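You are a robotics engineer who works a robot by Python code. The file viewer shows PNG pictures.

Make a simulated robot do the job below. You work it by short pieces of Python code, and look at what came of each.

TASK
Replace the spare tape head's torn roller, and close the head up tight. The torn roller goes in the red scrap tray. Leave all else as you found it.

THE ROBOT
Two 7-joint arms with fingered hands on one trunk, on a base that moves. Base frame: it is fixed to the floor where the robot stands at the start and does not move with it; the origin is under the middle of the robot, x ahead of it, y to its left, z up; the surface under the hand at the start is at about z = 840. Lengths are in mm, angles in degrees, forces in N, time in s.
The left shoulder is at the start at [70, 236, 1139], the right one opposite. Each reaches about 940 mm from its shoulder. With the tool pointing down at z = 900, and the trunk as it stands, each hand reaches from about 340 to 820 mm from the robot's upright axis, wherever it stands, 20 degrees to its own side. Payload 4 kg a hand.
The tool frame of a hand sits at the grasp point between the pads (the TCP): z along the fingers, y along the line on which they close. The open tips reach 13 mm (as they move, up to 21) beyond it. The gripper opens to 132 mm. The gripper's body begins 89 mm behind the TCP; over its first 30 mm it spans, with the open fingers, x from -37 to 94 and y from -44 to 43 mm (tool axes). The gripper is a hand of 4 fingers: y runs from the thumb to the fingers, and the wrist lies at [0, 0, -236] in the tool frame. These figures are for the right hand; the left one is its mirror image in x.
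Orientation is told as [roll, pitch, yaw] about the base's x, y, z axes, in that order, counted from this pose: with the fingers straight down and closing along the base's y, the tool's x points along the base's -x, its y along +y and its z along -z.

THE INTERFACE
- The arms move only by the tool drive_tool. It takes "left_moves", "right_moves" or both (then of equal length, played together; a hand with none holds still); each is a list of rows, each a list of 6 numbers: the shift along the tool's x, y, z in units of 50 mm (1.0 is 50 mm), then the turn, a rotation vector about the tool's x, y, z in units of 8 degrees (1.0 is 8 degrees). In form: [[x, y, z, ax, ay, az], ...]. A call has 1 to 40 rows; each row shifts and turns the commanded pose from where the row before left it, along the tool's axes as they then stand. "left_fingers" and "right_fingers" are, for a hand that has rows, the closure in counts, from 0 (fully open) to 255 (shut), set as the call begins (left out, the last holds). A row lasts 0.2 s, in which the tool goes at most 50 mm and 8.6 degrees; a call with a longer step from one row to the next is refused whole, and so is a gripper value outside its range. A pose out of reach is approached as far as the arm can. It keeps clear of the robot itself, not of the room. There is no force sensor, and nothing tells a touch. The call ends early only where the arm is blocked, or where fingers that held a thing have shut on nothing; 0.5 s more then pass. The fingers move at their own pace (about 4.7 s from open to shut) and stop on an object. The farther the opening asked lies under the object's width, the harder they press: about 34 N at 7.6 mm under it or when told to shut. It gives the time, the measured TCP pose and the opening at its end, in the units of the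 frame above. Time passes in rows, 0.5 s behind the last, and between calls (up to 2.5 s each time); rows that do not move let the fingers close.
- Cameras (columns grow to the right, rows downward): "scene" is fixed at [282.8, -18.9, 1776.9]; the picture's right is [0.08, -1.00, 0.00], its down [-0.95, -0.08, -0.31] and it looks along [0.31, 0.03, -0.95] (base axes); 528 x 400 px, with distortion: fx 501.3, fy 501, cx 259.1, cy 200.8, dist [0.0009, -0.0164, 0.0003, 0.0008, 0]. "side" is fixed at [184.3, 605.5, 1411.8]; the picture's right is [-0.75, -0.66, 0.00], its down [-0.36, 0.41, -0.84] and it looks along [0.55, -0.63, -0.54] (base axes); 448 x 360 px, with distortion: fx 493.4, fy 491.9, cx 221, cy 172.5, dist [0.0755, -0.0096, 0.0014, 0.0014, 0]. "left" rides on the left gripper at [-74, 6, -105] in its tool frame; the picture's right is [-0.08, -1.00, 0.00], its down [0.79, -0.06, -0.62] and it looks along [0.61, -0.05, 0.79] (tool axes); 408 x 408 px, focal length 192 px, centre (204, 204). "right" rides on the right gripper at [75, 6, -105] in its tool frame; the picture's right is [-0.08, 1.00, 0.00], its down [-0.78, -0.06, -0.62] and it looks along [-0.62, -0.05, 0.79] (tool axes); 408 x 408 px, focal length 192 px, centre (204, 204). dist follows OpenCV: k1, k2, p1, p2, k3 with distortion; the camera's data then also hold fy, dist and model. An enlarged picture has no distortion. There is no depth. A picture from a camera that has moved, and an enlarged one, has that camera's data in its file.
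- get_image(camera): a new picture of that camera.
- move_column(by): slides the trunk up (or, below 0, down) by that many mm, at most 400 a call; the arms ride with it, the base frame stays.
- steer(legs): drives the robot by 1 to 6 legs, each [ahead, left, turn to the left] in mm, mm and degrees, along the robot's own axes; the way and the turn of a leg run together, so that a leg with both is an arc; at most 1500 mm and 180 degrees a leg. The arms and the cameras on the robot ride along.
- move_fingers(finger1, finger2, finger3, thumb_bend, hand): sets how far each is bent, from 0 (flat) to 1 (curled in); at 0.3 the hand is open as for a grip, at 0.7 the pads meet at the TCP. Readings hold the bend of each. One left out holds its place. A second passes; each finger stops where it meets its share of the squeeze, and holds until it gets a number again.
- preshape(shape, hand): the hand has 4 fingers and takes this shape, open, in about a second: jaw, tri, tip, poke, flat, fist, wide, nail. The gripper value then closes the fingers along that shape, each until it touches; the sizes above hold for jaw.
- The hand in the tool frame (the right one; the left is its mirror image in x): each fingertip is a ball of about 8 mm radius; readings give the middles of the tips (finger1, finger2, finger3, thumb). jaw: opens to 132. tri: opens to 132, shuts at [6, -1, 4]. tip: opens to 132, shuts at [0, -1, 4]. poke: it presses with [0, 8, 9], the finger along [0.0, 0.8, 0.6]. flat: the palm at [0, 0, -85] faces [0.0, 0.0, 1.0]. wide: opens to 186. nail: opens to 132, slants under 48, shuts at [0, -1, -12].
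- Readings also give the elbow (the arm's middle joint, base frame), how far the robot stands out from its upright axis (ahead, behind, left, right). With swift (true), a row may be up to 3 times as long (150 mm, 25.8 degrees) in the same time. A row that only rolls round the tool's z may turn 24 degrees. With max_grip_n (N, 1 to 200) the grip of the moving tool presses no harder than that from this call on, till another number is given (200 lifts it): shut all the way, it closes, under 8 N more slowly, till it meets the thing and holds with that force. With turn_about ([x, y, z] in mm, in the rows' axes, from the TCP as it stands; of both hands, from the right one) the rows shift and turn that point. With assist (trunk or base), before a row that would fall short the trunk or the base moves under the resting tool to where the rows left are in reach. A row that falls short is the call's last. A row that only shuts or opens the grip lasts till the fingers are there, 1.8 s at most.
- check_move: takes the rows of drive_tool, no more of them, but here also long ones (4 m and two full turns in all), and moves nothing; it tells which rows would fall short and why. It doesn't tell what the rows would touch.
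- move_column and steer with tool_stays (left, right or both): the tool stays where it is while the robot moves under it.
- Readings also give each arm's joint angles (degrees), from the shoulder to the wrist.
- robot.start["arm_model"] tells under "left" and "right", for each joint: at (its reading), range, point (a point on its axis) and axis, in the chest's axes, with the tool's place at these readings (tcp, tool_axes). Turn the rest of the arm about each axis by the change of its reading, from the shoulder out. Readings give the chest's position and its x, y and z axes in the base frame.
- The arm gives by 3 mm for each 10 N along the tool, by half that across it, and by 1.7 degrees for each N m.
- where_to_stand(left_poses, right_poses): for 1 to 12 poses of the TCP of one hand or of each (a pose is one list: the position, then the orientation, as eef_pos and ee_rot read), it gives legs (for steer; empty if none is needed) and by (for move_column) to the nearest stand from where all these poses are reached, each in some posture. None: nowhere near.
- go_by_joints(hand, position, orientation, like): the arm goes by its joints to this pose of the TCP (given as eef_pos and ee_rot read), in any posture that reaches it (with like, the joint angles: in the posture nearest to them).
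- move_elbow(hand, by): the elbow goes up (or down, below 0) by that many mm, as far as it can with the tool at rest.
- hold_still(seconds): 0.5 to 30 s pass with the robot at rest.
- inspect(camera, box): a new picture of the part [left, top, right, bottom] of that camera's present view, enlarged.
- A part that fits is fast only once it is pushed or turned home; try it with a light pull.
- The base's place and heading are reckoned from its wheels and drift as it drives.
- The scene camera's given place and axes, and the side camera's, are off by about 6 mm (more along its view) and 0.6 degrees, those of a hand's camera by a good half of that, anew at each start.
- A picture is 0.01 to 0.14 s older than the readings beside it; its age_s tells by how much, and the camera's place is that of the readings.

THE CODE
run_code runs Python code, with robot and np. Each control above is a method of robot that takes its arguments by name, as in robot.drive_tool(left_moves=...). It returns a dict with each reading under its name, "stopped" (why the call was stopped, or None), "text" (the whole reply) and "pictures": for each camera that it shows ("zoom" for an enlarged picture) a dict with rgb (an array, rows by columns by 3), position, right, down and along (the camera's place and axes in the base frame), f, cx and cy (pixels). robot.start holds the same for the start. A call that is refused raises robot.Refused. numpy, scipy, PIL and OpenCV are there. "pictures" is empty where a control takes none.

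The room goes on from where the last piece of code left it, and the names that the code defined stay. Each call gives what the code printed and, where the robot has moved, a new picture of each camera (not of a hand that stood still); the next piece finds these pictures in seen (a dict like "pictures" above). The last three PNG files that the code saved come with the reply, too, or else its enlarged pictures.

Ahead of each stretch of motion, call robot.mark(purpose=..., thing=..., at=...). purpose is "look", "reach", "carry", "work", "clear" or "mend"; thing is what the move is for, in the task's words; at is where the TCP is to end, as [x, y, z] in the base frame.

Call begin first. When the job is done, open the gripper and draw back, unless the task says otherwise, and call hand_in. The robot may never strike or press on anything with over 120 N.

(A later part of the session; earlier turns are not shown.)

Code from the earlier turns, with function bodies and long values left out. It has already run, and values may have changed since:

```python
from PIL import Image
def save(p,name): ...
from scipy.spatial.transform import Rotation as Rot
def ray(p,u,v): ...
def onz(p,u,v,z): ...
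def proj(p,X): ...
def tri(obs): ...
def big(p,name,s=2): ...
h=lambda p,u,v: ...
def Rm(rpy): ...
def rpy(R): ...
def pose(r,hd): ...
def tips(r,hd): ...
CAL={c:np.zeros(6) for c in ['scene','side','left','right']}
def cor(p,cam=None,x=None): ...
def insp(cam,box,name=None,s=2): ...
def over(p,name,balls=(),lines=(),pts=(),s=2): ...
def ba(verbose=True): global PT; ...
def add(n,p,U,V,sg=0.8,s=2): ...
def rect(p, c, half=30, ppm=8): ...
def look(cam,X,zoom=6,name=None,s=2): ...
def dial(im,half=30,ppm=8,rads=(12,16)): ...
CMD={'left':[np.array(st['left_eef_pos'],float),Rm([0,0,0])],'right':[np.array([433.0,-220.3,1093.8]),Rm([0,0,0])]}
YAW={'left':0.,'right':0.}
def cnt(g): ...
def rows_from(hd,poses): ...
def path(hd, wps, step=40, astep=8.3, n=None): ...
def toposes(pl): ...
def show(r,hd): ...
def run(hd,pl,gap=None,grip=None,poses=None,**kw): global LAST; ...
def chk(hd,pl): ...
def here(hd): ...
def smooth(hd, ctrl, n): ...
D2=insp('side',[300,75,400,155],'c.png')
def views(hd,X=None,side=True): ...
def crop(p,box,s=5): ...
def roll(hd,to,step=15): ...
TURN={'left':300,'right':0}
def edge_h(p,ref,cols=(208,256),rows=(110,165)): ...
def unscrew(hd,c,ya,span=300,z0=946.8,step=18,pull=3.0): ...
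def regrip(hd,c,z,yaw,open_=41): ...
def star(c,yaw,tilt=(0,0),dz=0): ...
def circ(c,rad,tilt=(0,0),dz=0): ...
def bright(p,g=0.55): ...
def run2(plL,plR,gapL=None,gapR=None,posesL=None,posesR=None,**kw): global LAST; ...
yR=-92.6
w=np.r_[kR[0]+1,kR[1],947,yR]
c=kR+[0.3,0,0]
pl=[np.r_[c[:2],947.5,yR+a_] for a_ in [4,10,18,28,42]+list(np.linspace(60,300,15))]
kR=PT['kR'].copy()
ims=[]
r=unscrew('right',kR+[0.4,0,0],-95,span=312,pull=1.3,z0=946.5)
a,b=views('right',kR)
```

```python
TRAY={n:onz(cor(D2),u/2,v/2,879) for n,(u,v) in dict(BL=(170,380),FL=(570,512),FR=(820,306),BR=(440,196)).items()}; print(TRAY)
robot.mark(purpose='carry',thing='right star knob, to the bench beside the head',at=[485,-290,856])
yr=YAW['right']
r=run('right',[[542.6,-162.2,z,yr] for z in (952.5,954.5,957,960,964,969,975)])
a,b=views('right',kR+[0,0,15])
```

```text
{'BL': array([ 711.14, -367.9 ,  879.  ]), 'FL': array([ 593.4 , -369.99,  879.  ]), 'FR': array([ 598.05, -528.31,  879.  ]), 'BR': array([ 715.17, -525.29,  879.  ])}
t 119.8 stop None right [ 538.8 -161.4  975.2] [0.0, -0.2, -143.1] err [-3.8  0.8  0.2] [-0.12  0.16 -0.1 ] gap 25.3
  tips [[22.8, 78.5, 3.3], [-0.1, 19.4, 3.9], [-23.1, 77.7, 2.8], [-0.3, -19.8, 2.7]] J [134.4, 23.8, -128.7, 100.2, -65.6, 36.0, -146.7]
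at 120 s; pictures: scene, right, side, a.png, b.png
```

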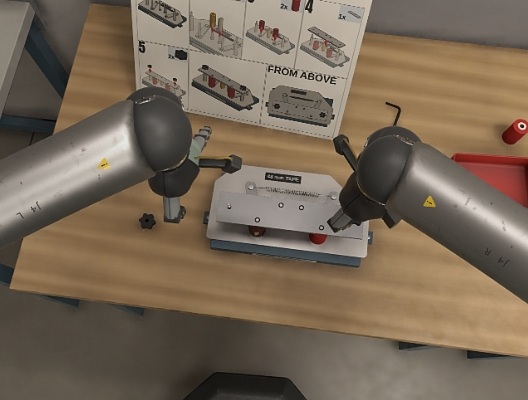

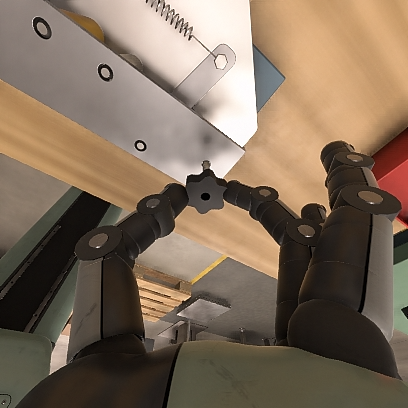

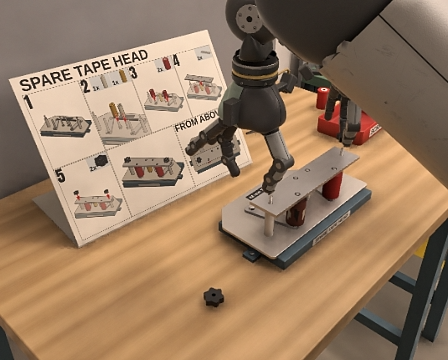

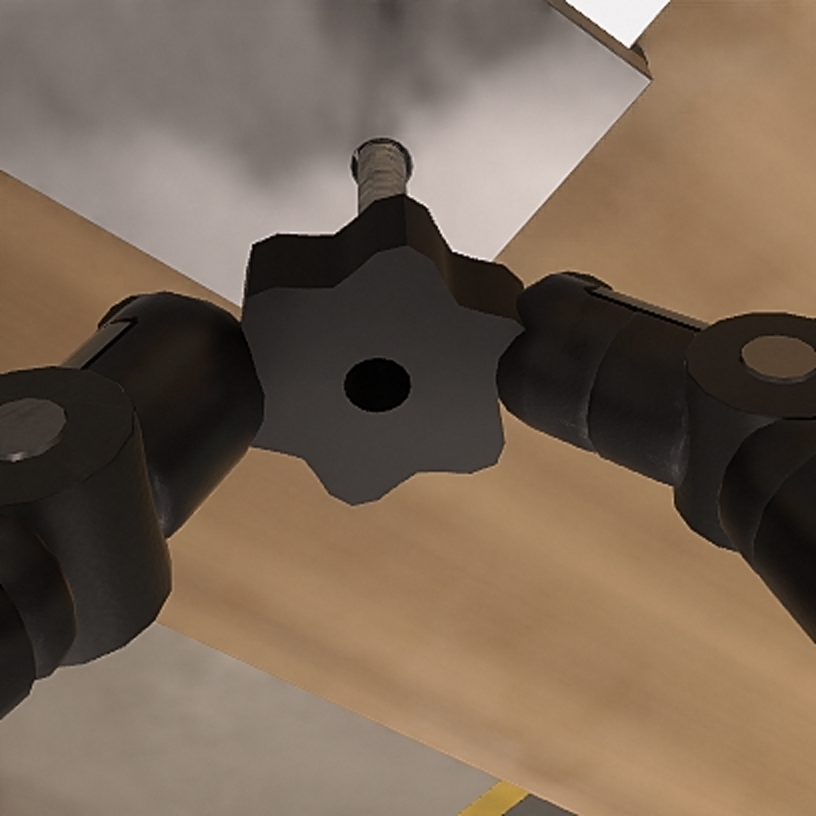

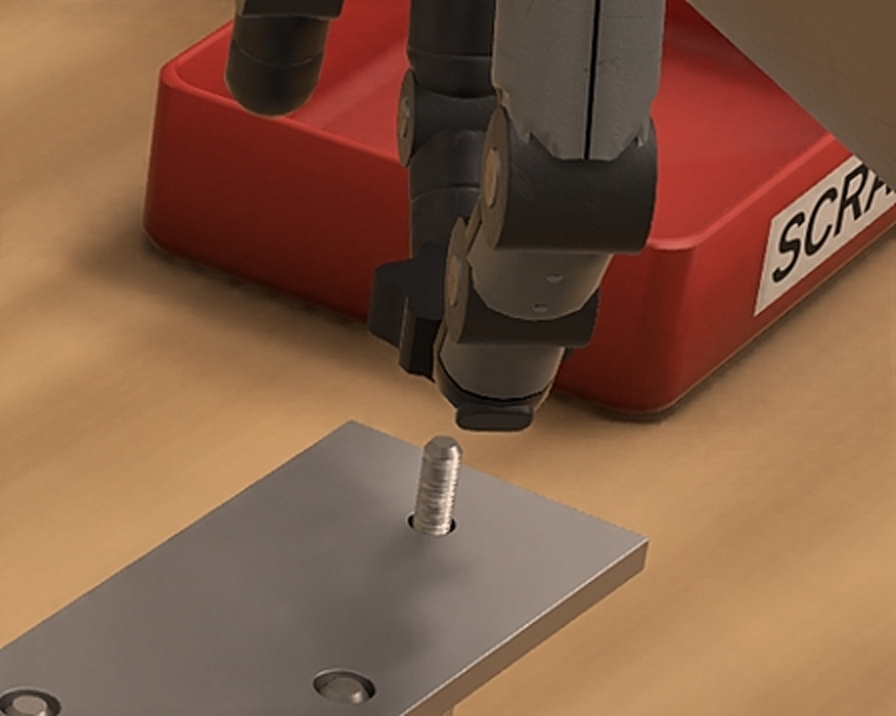

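```python
add('kR',b,442,444);add('cRB',b,353,421);add('cRF',b,648,540);add('cRB',a,653,79)
CMD['right'][0]=CMD['right'][0]+[-2,0,0.3]; CMD['left'][0]=CMD['left'][0]+[-1.2,0.4,0.4]
pl=smooth('right',[[525,-210,1000,yr],[485,-290,990,yr],[485,-290,930,yr],[485,-290,868,yr]],13)+[np.r_[485,-290,z,yr] for z in (863,859.5,857,855.8,855.2)]
r=run('right',pl); a,b=views('right',np.array([485,-290,855]))
```

```text
t 123.7 stop None right [ 485.5 -290.2  856. ] [0.0, -0.2, -143.1] err [ 0.5 -0.2  0.8] [-0.12  0.16 -0.1 ] gap 25.3
  tips [[23.8, 78.3, 3.9], [-0.1, 19.4, 3.9], [-23.1, 77.7, 2.8], [-0.3, -19.8, 2.7]] J [124.0, 48.3, -130.4, 114.0, -68.9, 14.3, -156.4]
at 124 s; pictures: scene, right, side, a.png, b.png
```

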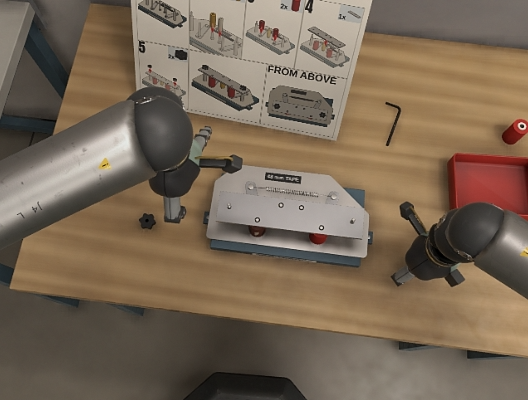

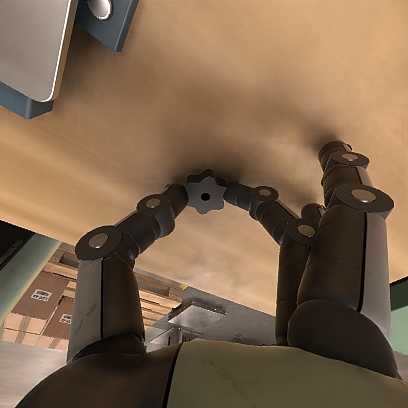

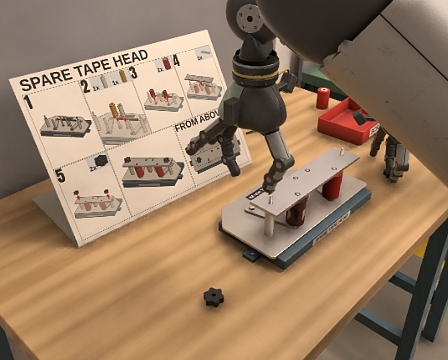

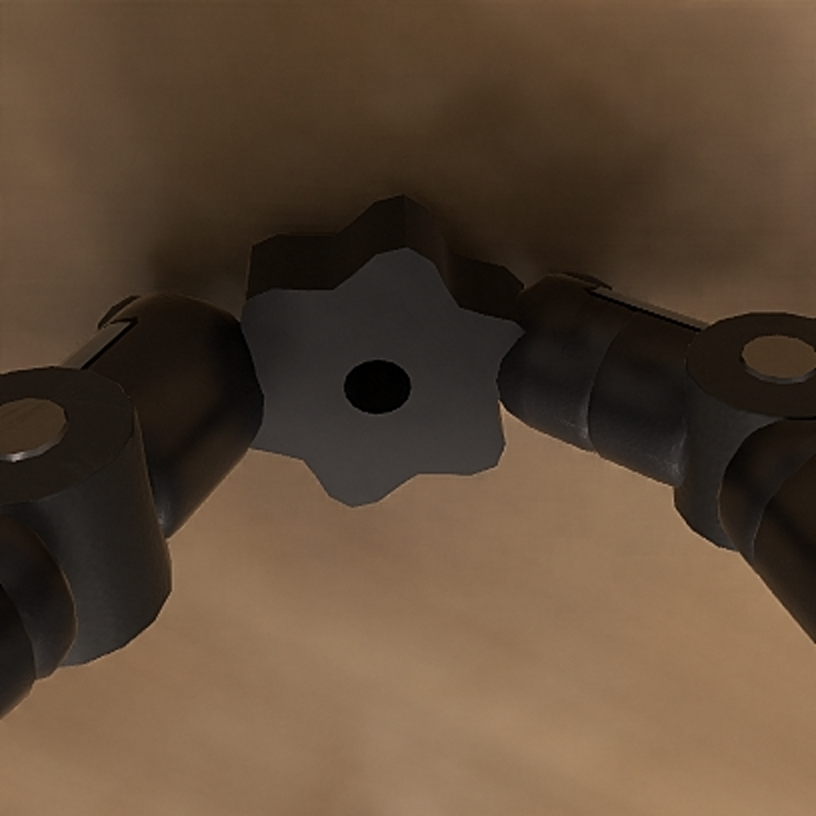

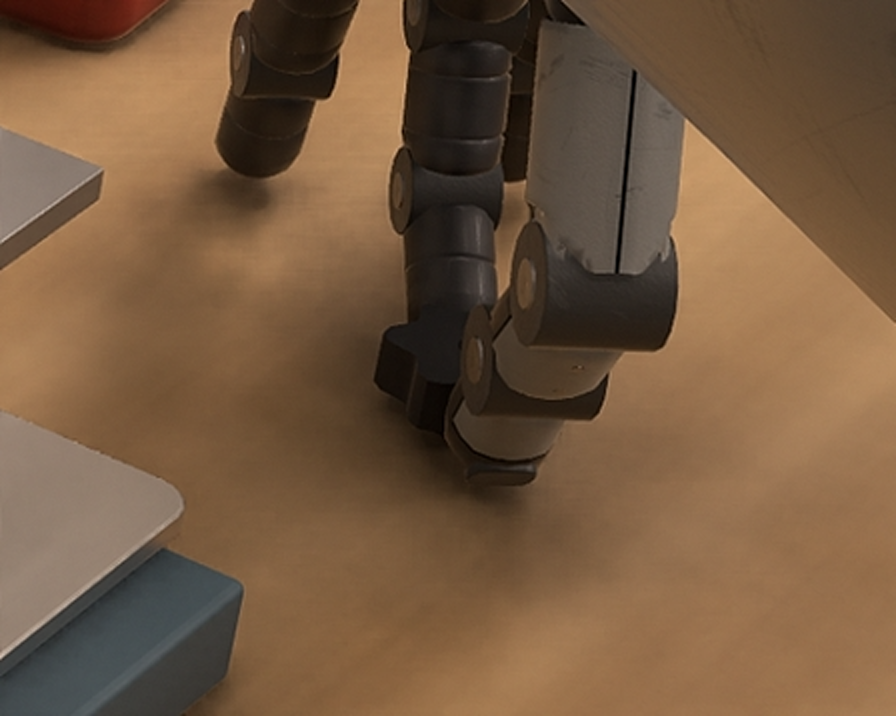

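```python
robot.mark(purpose='clear',thing='right star knob',at=[485,-310,1020])
r=run('right',[here('right')],gap=48)
a=insp('right',[150,140,270,260],'a.png'); PRa=a
ba(False); kL,kR=PT['kL'].copy(),PT['kR'].copy()
PC=np.mean([PT[k] for k in ['cLF','cLB','cRF','cRB']],0); d=kL-kR; print('plate centre',PC,(kL+kR)/2,'dir',np.degrees(np.arctan2(d[1],d[0])),np.linalg.norm(d))
REF={(c,n):look(c,PT[n]-[0,0,5],6) for c in('scene','side') for n in('kL','kR')}
REF['all']=insp('scene',[200,150,380,286],'b.png')
chk('left',[[PC[0],PC[1],980,267.4],[PC[0],PC[1],933,267.4],[PC[0],PC[1],980,267.4],[560,220,1050,267.4]])
def lean(yaw,t): return Rm([0,0,yaw])@Rot.from_euler('y',-t,degrees=True).as_matrix()
print('tool z',lean(-20,22)[:,2])
sp=PT['spare']; p1=PT['p1']; print(sp,p1)
for t in (0,15,22):
  print(t,robot.check_move(right_moves=rows_from('right',[(np.array([485,-300,1000.]),lean(160,0)),(p1+[0,0,-14],lean(97,0)),(np.array([645,-440,950.]),lean(40,0)),(sp+[0,0,-8],lean(-20,t)),(sp+[0,0,90],lean(-20,t)),(p1+[0,0,60],lean(97,t)),(p1+[0,0,-14],lean(97,t))]))['text'])
```

```text
t 125.9 stop None right [ 485.5 -290.2  855.8] [0.0, -0.2, -143.1] err [ 0.5 -0.2  0.6] [-0.12  0.16 -0.1 ] gap 48.9
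  tips [[23.3, 102.1, -11.3], [0.2, 31.8, 5.9], [-22.5, 102.5, -12.6], [-0.5, -33.9, 3.9]] J [124.0, 48.3, -130.4, 114.0, -68.8, 14.3, -156.4]
plate centre [546.53 -54.91 931.64] [546.69 -54.82 946.68] dir 87.28877283593857 216.24705681753804
every row is in reach
left fingertips at the last pose, as now bent (base frame): [[661.0, 193.0, 1061.0], [591.0, 219.0, 1045.0], [663.0, 239.0, 1062.0], [527.0, 221.0, 1047.0]]
tool z [ 0.35 -0.13 -0.93]
[ 773.62 -496.34  892.97] [532.39   2.33 931.67]
0 right hand would fall short: row 2, 4, 5, 6, 7 (row 2: the arm would meet the other arm; short by 22.0 mm and 4.0 degrees; the last pose is in reach with the trunk moved by -100.0 mm; with assist the robot looks for a place from which the rows are in reach)
right fingertips at the last pose, as now bent (base frame): [[434.0, -33.0, 930.0], [500.0, -2.0, 913.0], [428.0, 13.0, 930.0], [566.0, 7.0, 914.0]]
15 right hand would fall short: row 2, 4, 5, 6 (row 2: the arm would meet the other arm; short by 22.0 mm and 4.0 degrees; another posture of the arm reaches the last pose; with assist the robot looks for a place from which the rows are in reach)
right fingertips at the last pose, as now bent (base frame): [[434.0, -35.0, 924.0], [500.0, 0.0, 913.0], [428.0, 9.0, 935.0], [566.0, 8.0, 914.0]]
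22 right hand would fall short: row 2 (row 2: the arm would meet the other arm; short by 22.0 mm and 4.0 degrees; another posture of the arm reaches the last pose; with assist the robot looks for a place from which the rows are in reach)
right fingertips at the last pose, as now bent (base frame): [[434.0, -36.0, 921.0], [500.0, 0.0, 913.0], [429.0, 7.0, 938.0], [566.0, 8.0, 914.0]]
at 126 s; pictures: scene, right, side, a.png, b.png
```

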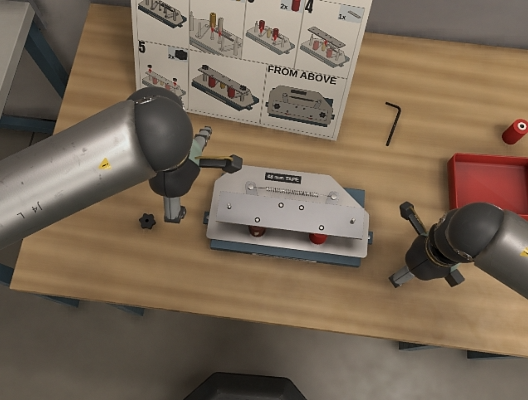

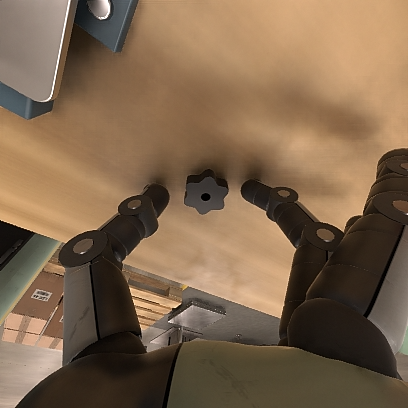

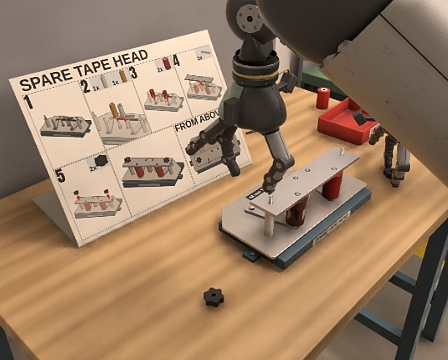

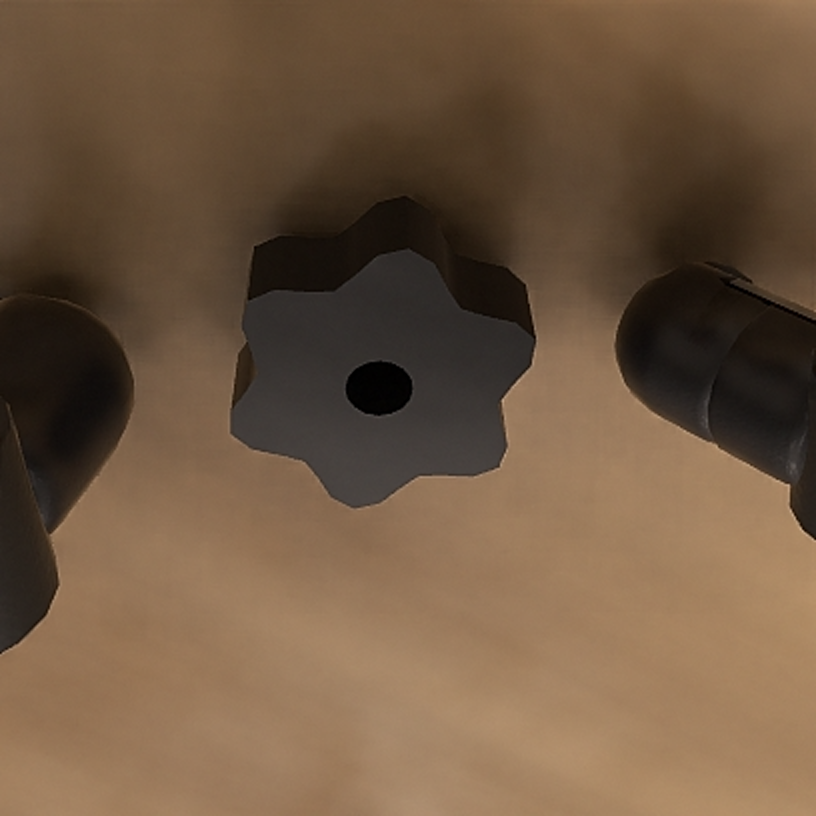

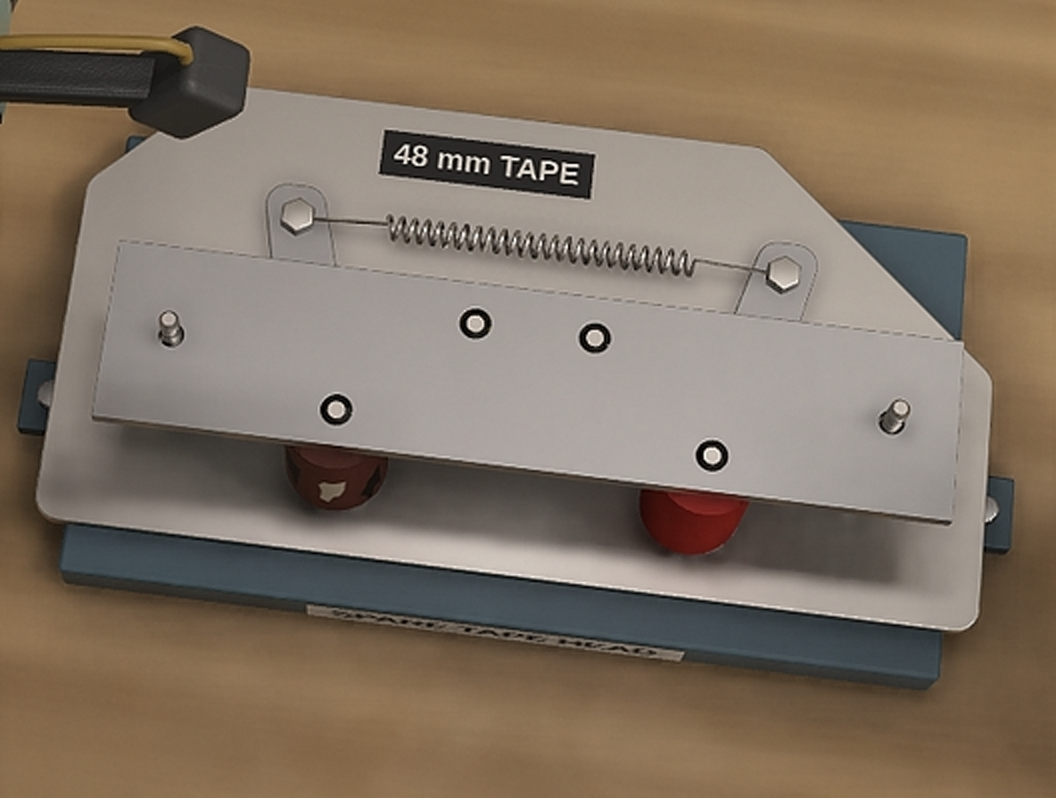

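```python
yP=267.3
robot.mark(purpose='reach',thing='top plate of the tape head',at=[PC[0],PC[1],933])
robot.preshape(shape='jaw',hand='left')
plL=smooth('left',[[546,-20,1015,yP],[PC[0],PC[1],1000,yP],[PC[0],PC[1],955,yP]],15)
plR=smooth('right',[[485,-290,930,yr],[490,-310,990,yr-40],[510,-340,1005,yr-75]],15)
r=run2(plL,plR,gapL=76)
a=insp('left',[60,60,350,350]); over(a,'a.png',[(t,8.5) for t in tips(r,'left')],pts=[PT[k] for k in ['kL','p1','p2','p3','p4']])
b=look('side',PC,3.5); over(b,'b.png',[(t,8.5) for t in tips(r,'left')])
```

```text
t 130.2 stop None left [546.4 -55.3 952.4] [-0.2, 0.2, -92.4] err [-0.13 -0.39 -2.6 ] [0.21 0.19 0.3 ] gap 76.1
  tips [[-23.2, 46.2, 4.8], [-0.5, 45.7, 5.9], [23.0, 46.2, 4.3], [-0.4, -47.8, 3.6]] J [121.9, -4.0, -115.4, 76.6, -70.6, 37.2, 167.3]
t 130.2 stop None right [ 509.3 -340.3 1005.7] [-0.1, -0.3, 142.0] err [-0.7 -0.3  0.7] [ 0.26  0.17 -0.  ] gap 48.9
  tips [[23.3, 102.1, -11.3], [0.2, 31.8, 5.9], [-23.4, 102.8, -11.8], [-0.5, -33.9, 3.9]] J [143.2, 45.6, -135.3, 102.4, -80.0, 32.9, -96.8]
at 130 s; pictures: scene, right, left, side, a.png, b.png
```

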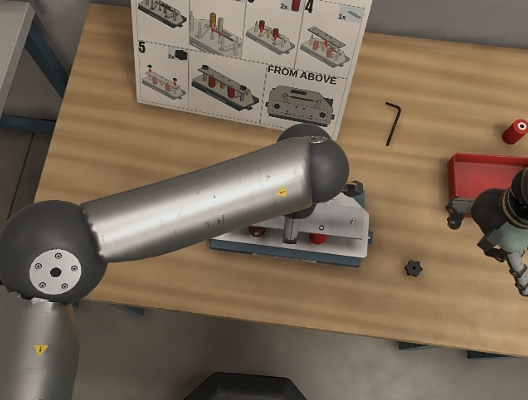

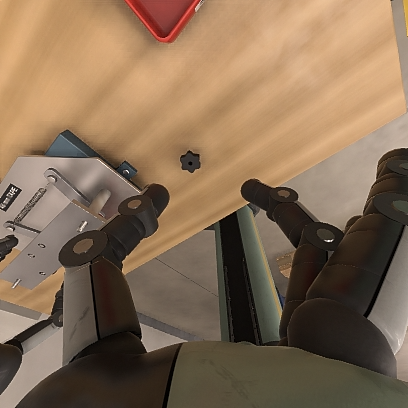

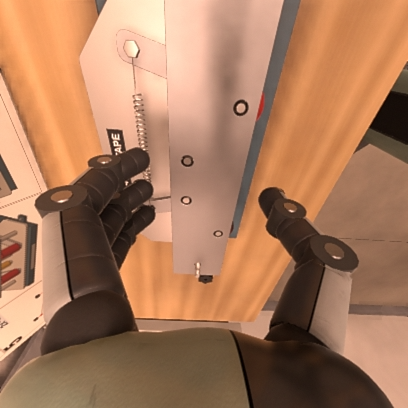

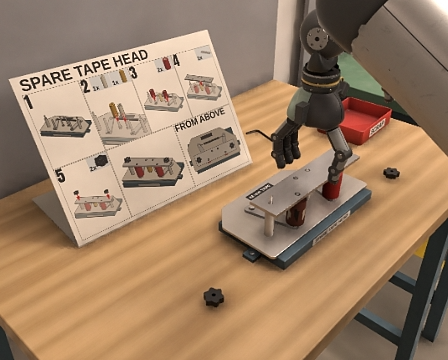

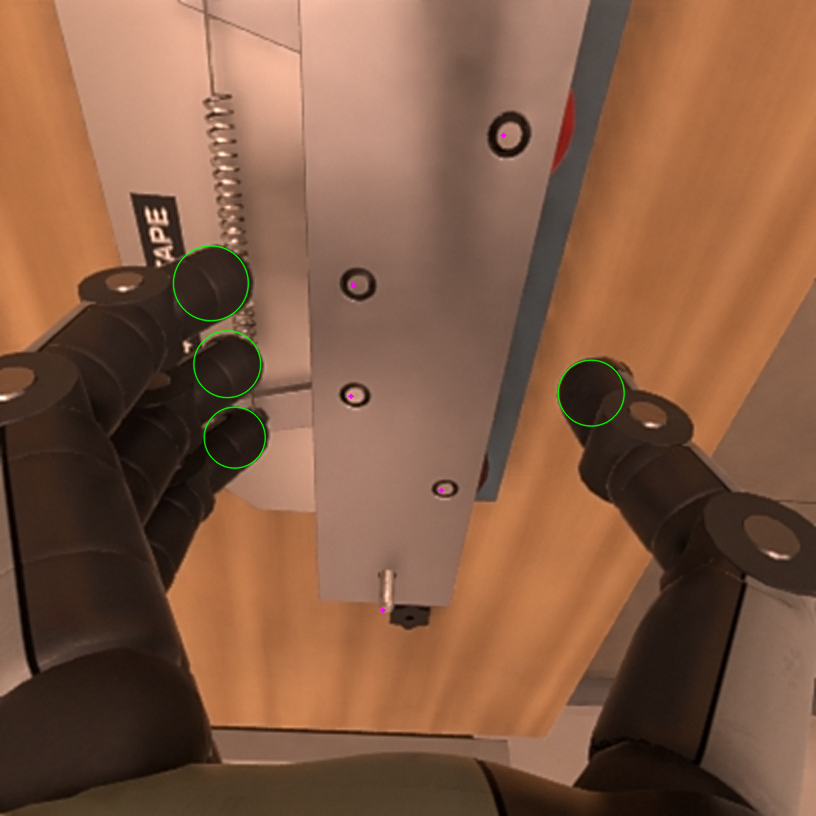

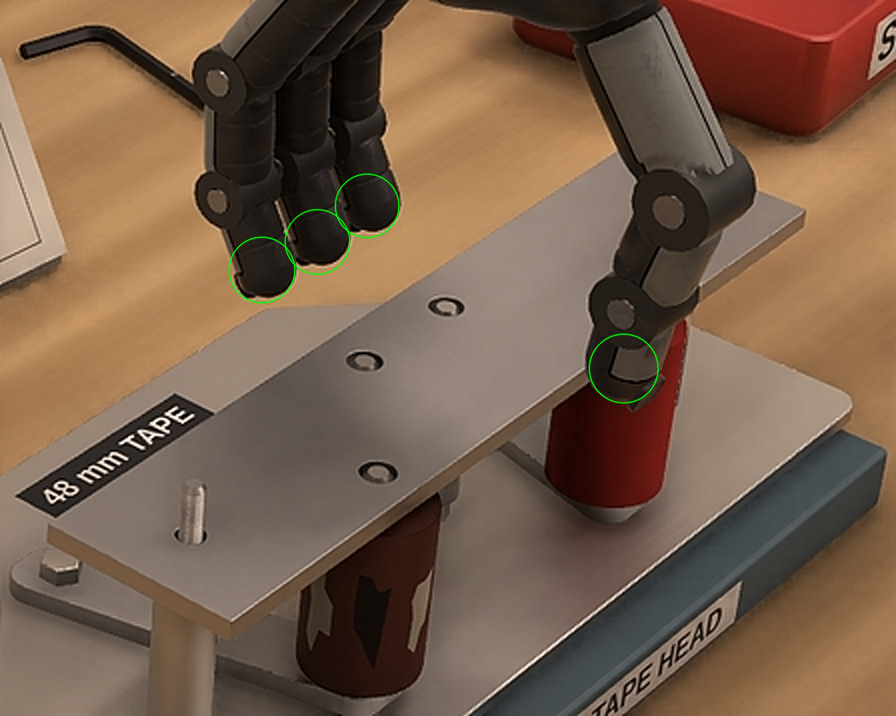

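```python
PRs=look('scene',np.array([485,-290,855]),6); PRd=look('side',np.array([485,-290,855]),6)
r=run('left',[[PC[0]+.6,PC[1],z,yP] for z in (948,942,938,935.5,934,933.5,933.5)])
a=insp('left',[60,60,350,350]); over(a,'a.png',[(t,8.5) for t in tips(r,'left')],pts=[PT[k] for k in ['kL','p1','p2','p3','p4']])
b=look('side',PC,4.5); over(b,'b.png',[(t,8) for t in tips(r,'left')]); print(tips(r,'left'),a['position'])
```

```text
t 131.7 stop None left [546.6 -55.8 932. ] [-0.1, 0.2, -92.4] err [-0.53 -0.89 -1.5 ] [0.2  0.09 0.3 ] gap 76.1
  tips [[-23.2, 46.2, 4.8], [-0.5, 45.7, 5.9], [23.0, 46.2, 4.3], [-0.4, -47.8, 3.6]] J [119.7, -3.7, -115.5, 77.4, -69.7, 34.7, 168.1]
[[591.78 -80.9  927.04]
 [592.23 -58.19 926.02]
 [593.72 -34.74 927.7 ]
 [498.82 -54.19 928.48]] [ 550.  -129.4 1036.3]
at 132 s; pictures: scene, left, side, a.png, b.png
```

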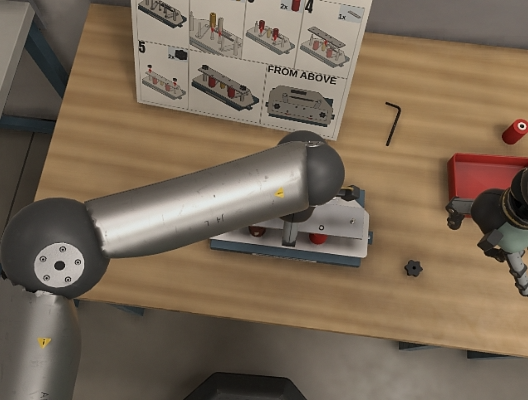

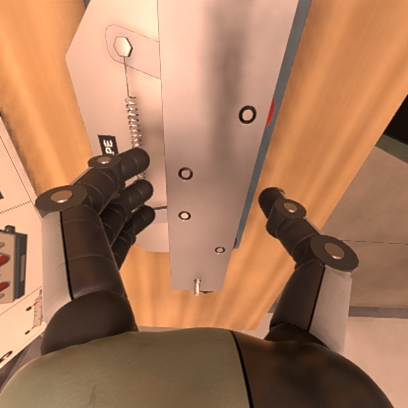

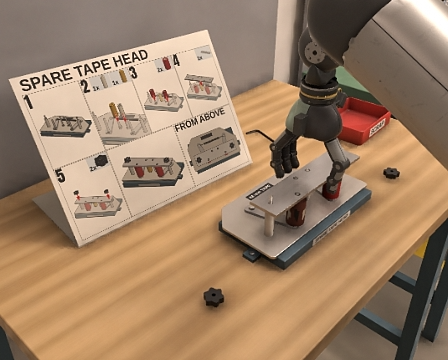

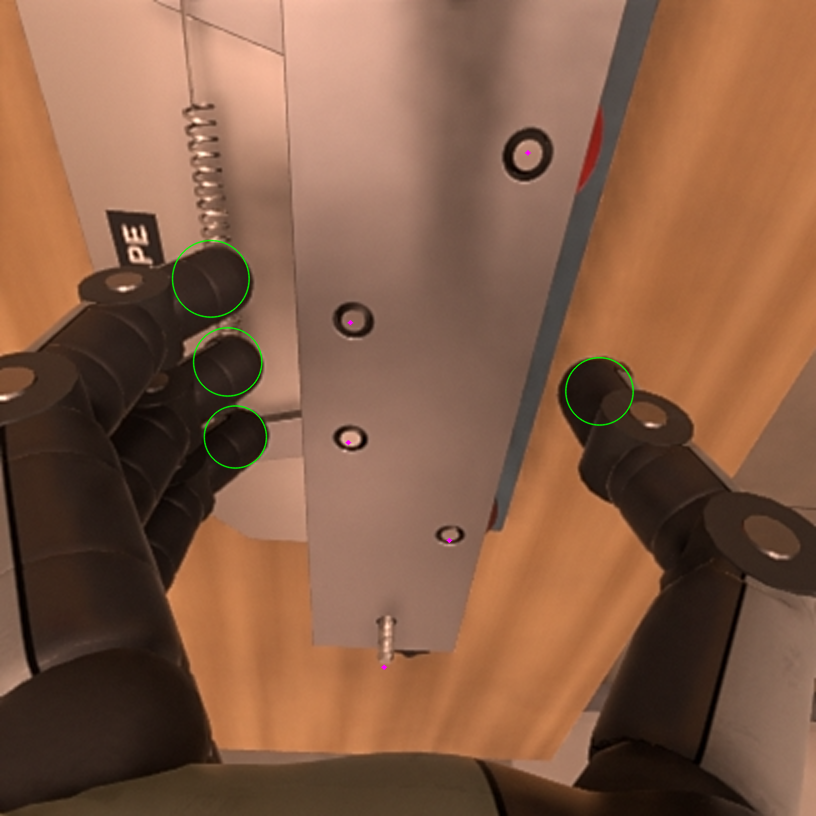

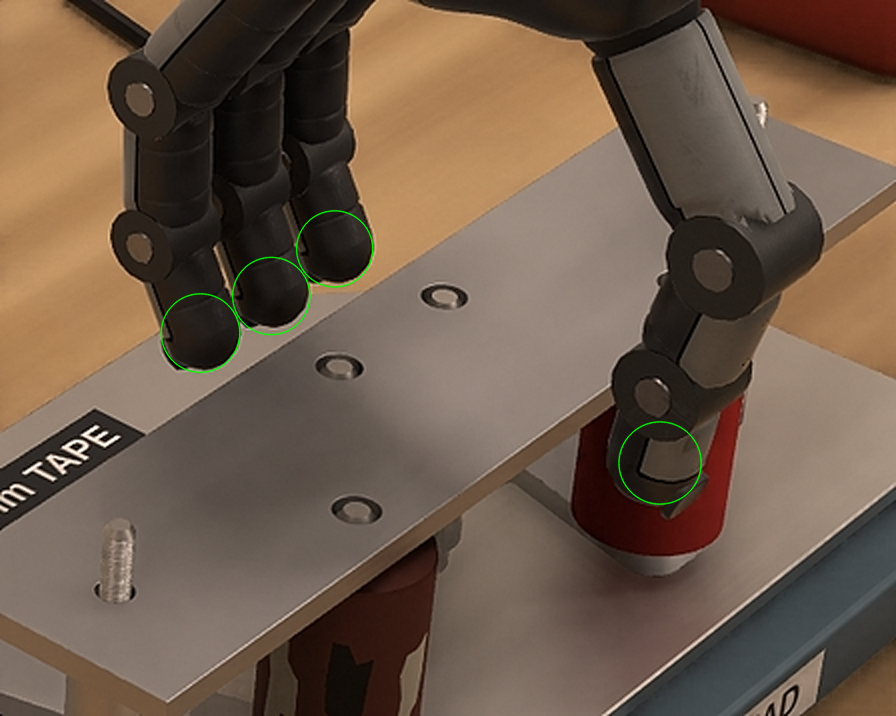

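```python
r=run('left',[here('left')],gap=46)
a=insp('left',[60,60,350,350]); over(a,'a.png',[(t,8.5) for t in tips(r,'left')],pts=[PT[k] for k in ['kL','p1','p2','p3','p4']])
b=look('side',PC,3); over(b,'b.png',pts=[PT[k] for k in ['cLF','cLB','cRF','cRB']]); print(tips(r,'left'),a['position']); PG0=(a,b,r)
```

```text
t 133.2 stop None left [547.5 -55.  932.5] [-0.1, 0.2, -92.4] err [ 0.37 -0.09 -1.  ] [0.2  0.09 0.3 ] gap 50.2
  tips [[-22.9, 33.2, 5.0], [0.6, 33.4, 5.6], [23.4, 32.6, 4.9], [-0.1, -33.9, 3.2]] J [119.6, -3.7, -115.5, 77.4, -69.7, 34.6, 168.1]
[[579.7  -79.25 927.36]
 [580.89 -55.78 926.84]
 [581.04 -32.97 927.62]
 [513.62 -53.67 929.36]] [ 550.1 -129.5 1035.8]
at 133 s; pictures: scene, left, side, a.png, b.png
```

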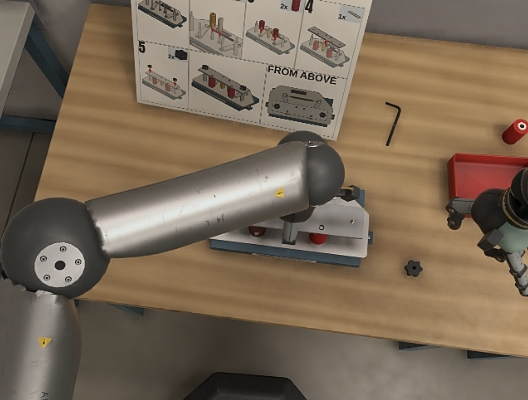

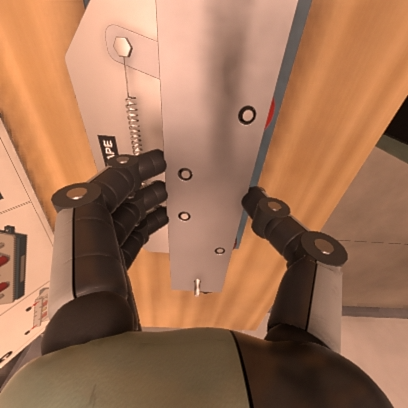

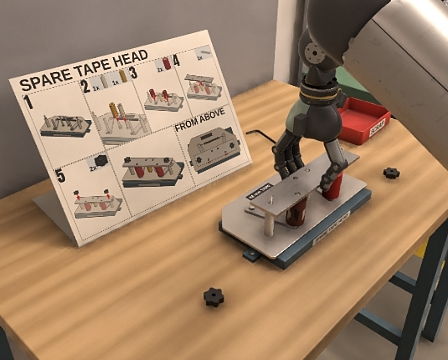

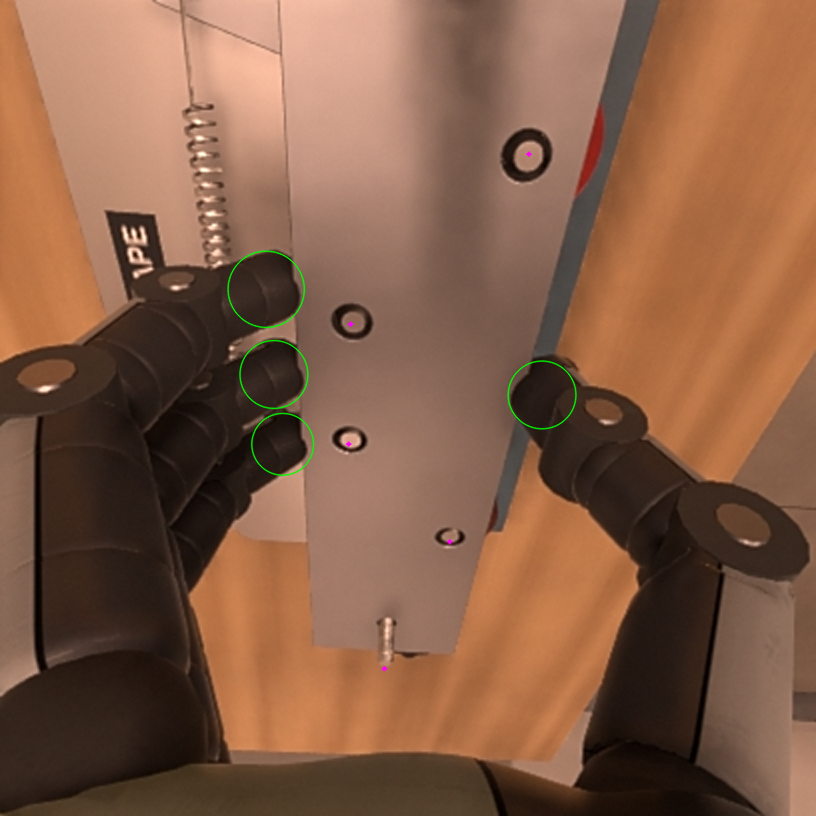

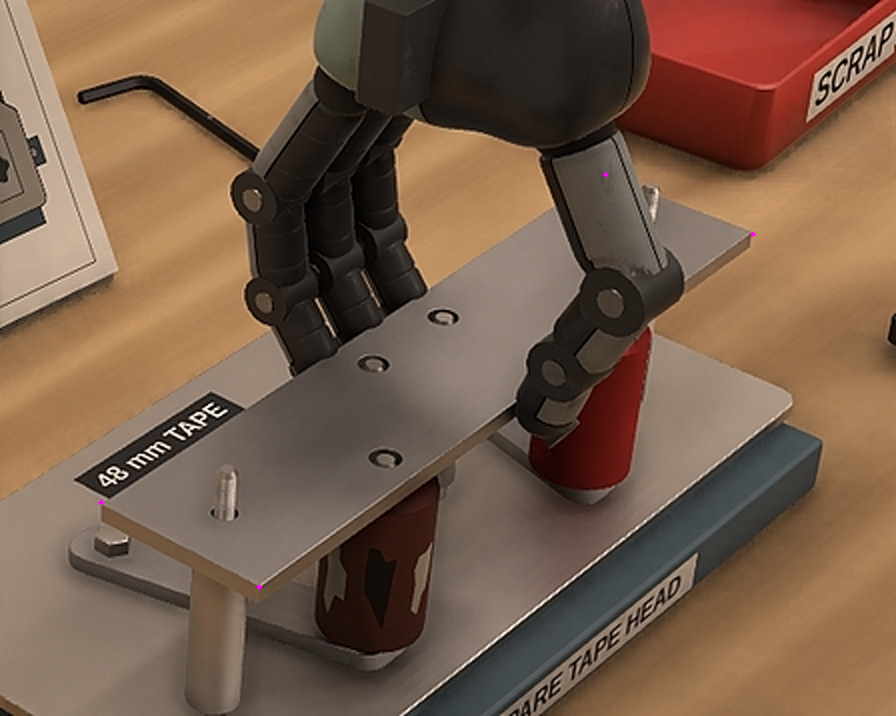

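```python
robot.mark(purpose='carry',thing='top plate, held aside',at=[560,225,1050])
c=here('left')
r=run('left',[[c[0],c[1],z,yP] for z in (935,937,940,943,947,951,955,959,962)])
a=insp('left',[60,60,350,350],'a.png')
b=look('side',PC,3,'b.png'); PG1=(a,b,r)
```

```text
t 135.5 stop None left [546.6 -56.2 961.4] [-0.2, 0.2, -92.4] err [-0.53 -1.29 -0.6 ] [0.21 0.19 0.3 ] gap 50.2
  tips [[-22.9, 33.2, 5.0], [0.1, 33.3, 5.6], [23.4, 32.6, 4.9], [-0.1, -35.3, 2.5]] J [122.2, -4.0, -114.7, 75.7, -72.0, 37.5, 166.2]
at 136 s; pictures: scene, left, side, a.png, b.png
```

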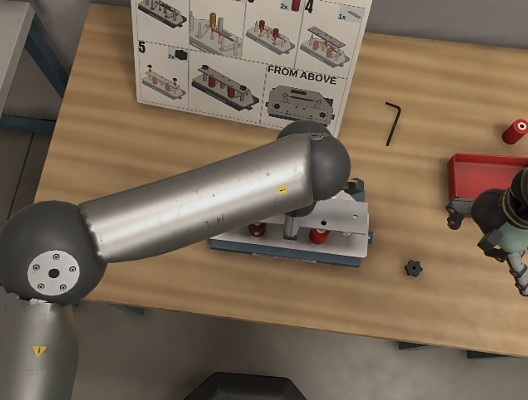

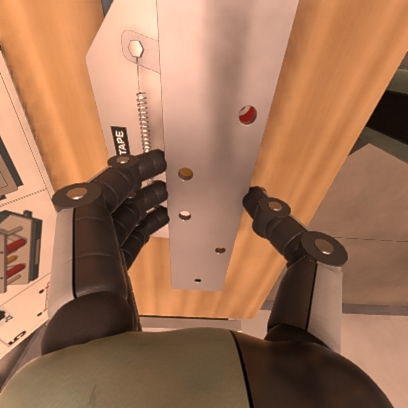

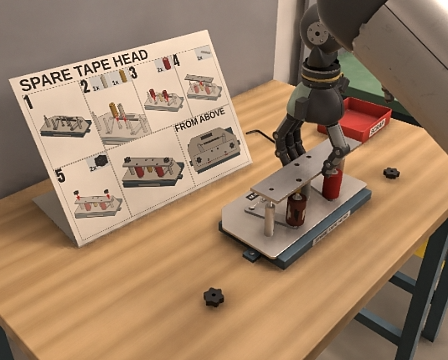

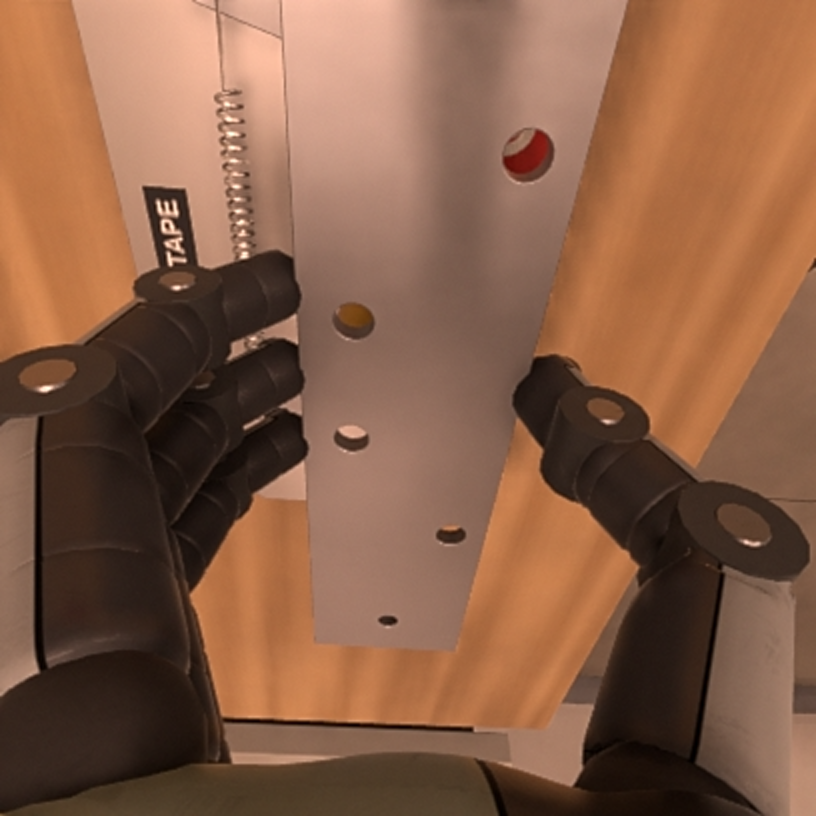

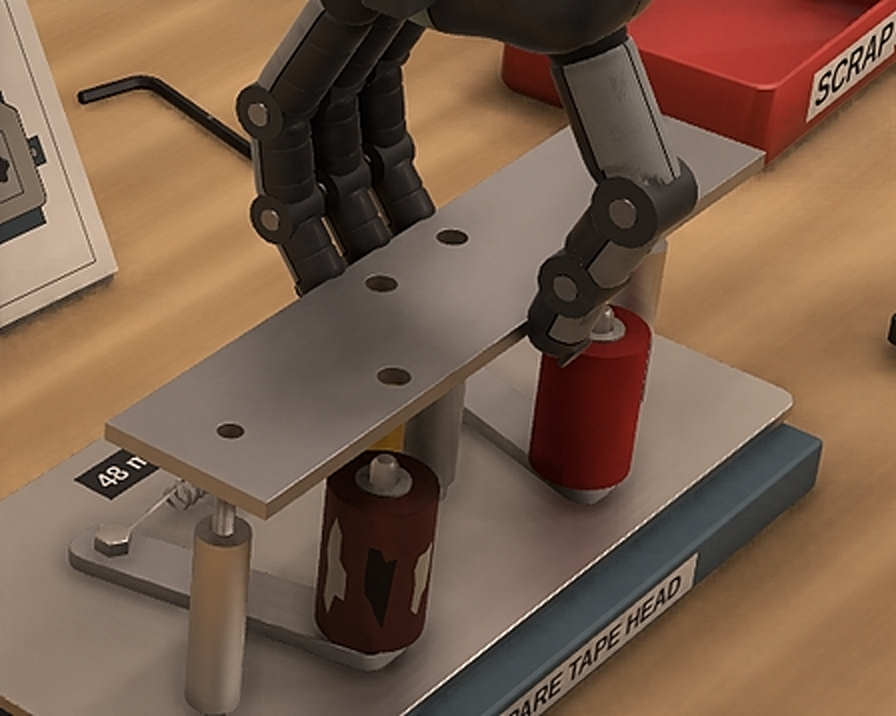

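```python
r=run('left',smooth('left',[[c[0],c[1]+10,1020,yP],[555,120,1050,yP],[560,225,1050,yP]],14))
a=insp('scene',[215,165,365,278],'a.png'); SO=a
b=look('side',p1-[0,0,20],4,'b.png'); DO=b
cpic=insp('left',[60,60,350,350],'c.png')
```

```text
t 138.9 stop None left [ 559.4  224.6 1047.9] [-0.1, 0.1, -92.4] err [-0.6 -0.4 -2.1] [0.1 0.1 0.3] gap 50.1
  tips [[-22.9, 33.2, 5.0], [-0.2, 32.7, 5.0], [23.4, 32.6, 4.9], [-0.9, -34.8, 4.9]] J [140.7, 25.8, -132.7, 90.6, -74.6, 43.9, 140.9]
at 139 s; pictures: scene, left, side, a.png, b.png, c.png
```

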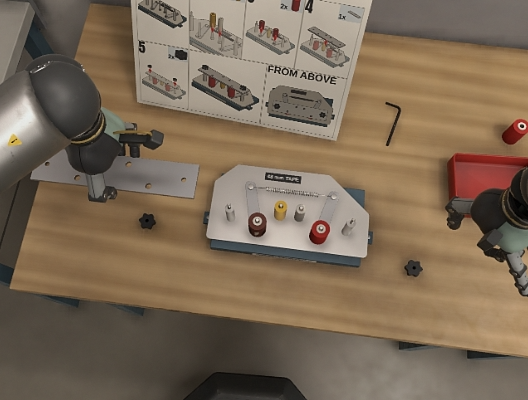

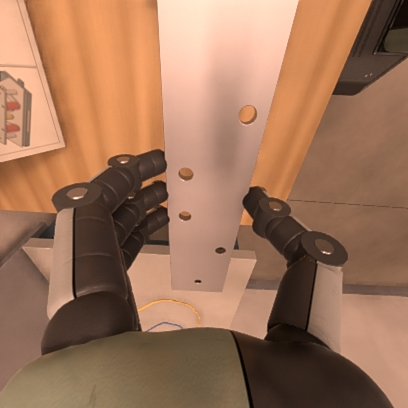

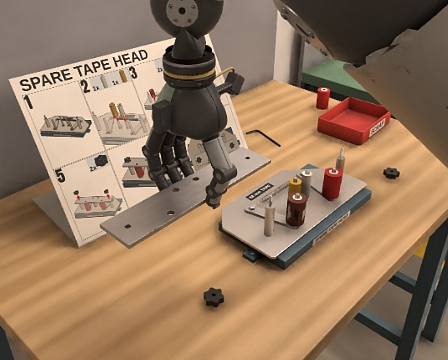

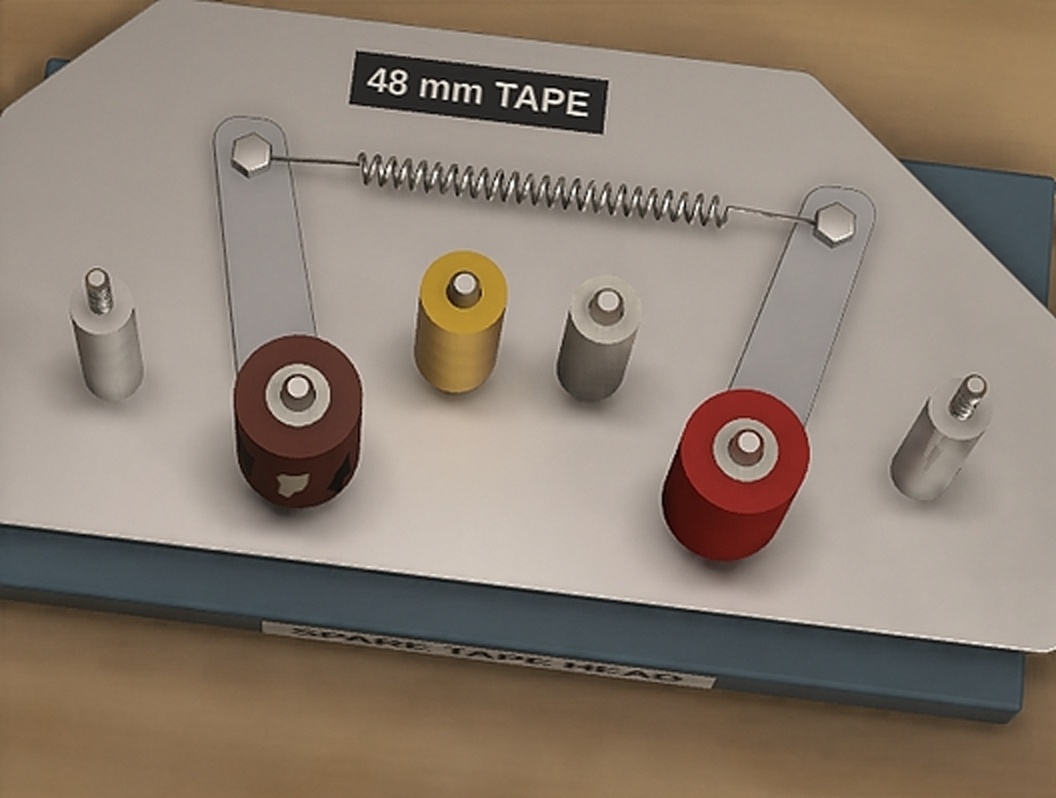

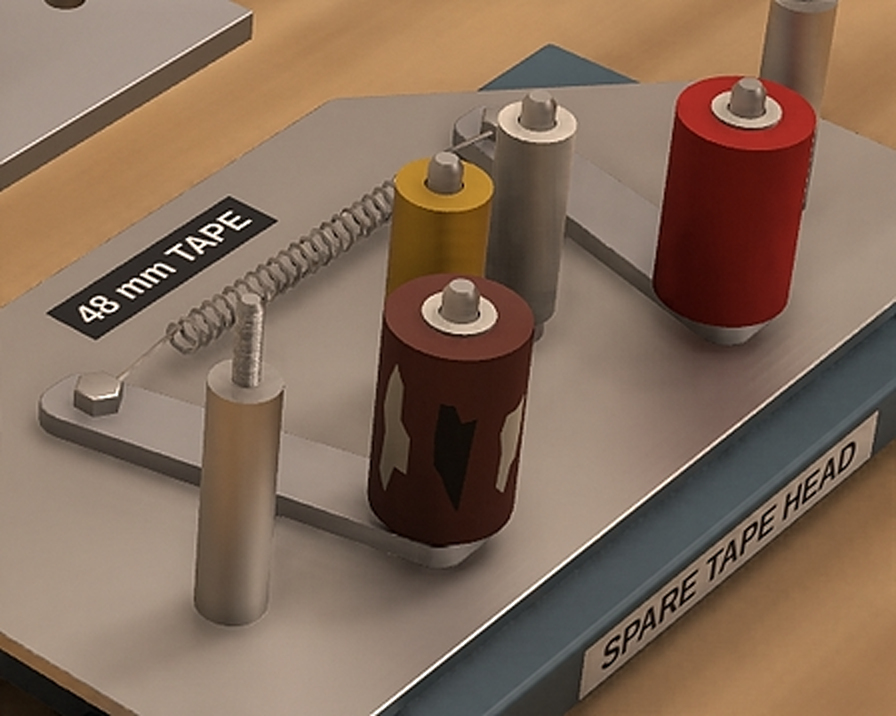

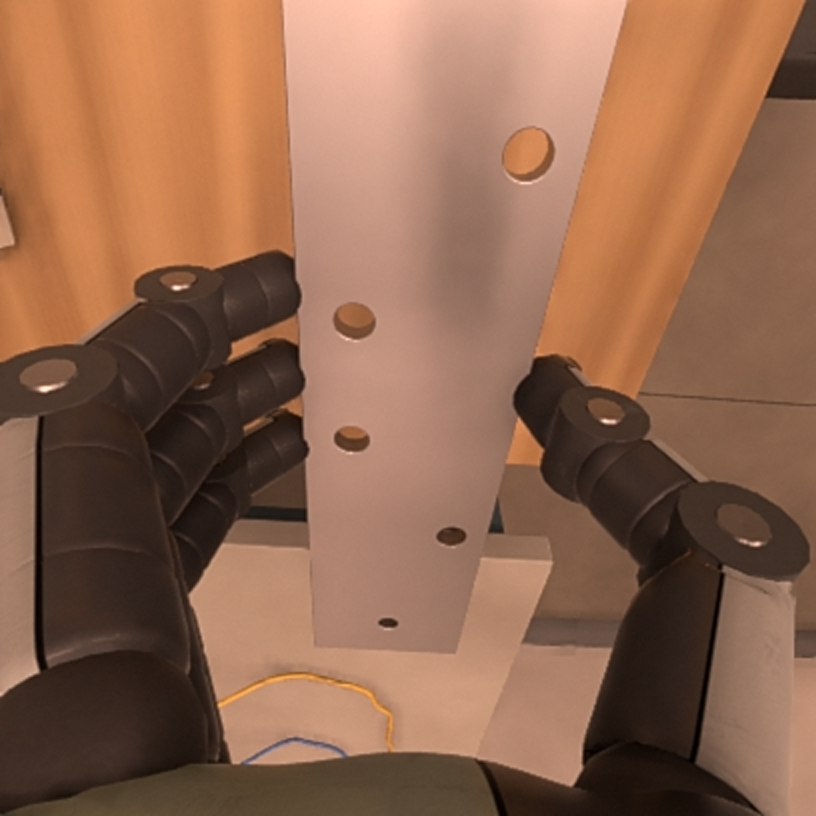

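```python
print('hub top',tri([h(cor(SO),298,394),h(cor(DO),460,314)]), 'pin',tri([h(cor(SO),298,386),h(cor(DO),461,287)]))
RO={c:look(c,p1-[0,0,20],6) for c in('scene','side')}
robot.mark(purpose='reach',thing='torn roller',at=[p1[0],p1[1],917])
pl=smooth('right',[[520,-150,1015,115],[p1[0],p1[1],1020,97],[p1[0],p1[1],990,97],[p1[0]-.7,p1[1],935,97]],17)+[np.r_[p1[0]-.7,p1[1],z,97] for z in (927,921,918,917)]
chk('right',pl)
r=run('right',pl,gap=50)
a=insp('right',[130,110,290,270]); over(a,'a.png',[(t,8.5) for t in tips(r,'right')],pts=[p1])
b=look('side',p1,5); over(b,'b.png',[(t,8.5) for t in tips(r,'right')],lines=[circ([p1[0],p1[1],z],15) for z in (924,874)]); print(tips(r,'right')[[1,3]].mean(0))
```

```text
hub top (array([532.33,   2.09, 924.58]), [0.3, 0.3]) pin (array([532.57,   2.15, 931.5 ]), [0.1, 0.1])
every row is in reach
right fingertips at the last pose, as now bent (base frame): [[433.0, -33.0, 929.0], [500.0, -1.0, 912.0], [426.0, 13.0, 929.0], [565.0, 7.0, 913.0]]
t 143.7 stop None right [530.3   2.9 917.7] [-0.1, 0.0, 97.0] err [-1.39  0.57  0.7 ] [ 0.01 -0.1   0.  ] gap 49.6
  tips [[23.3, 102.1, -11.3], [0.2, 31.8, 5.9], [-23.4, 102.8, -11.8], [0.1, -35.1, 4.1]] J [120.8, 5.4, -116.6, 90.4, -66.3, 30.1, -12.8]
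[531.96   2.95 912.7 ]
at 144 s; pictures: scene, right, side, a.png, b.png
```

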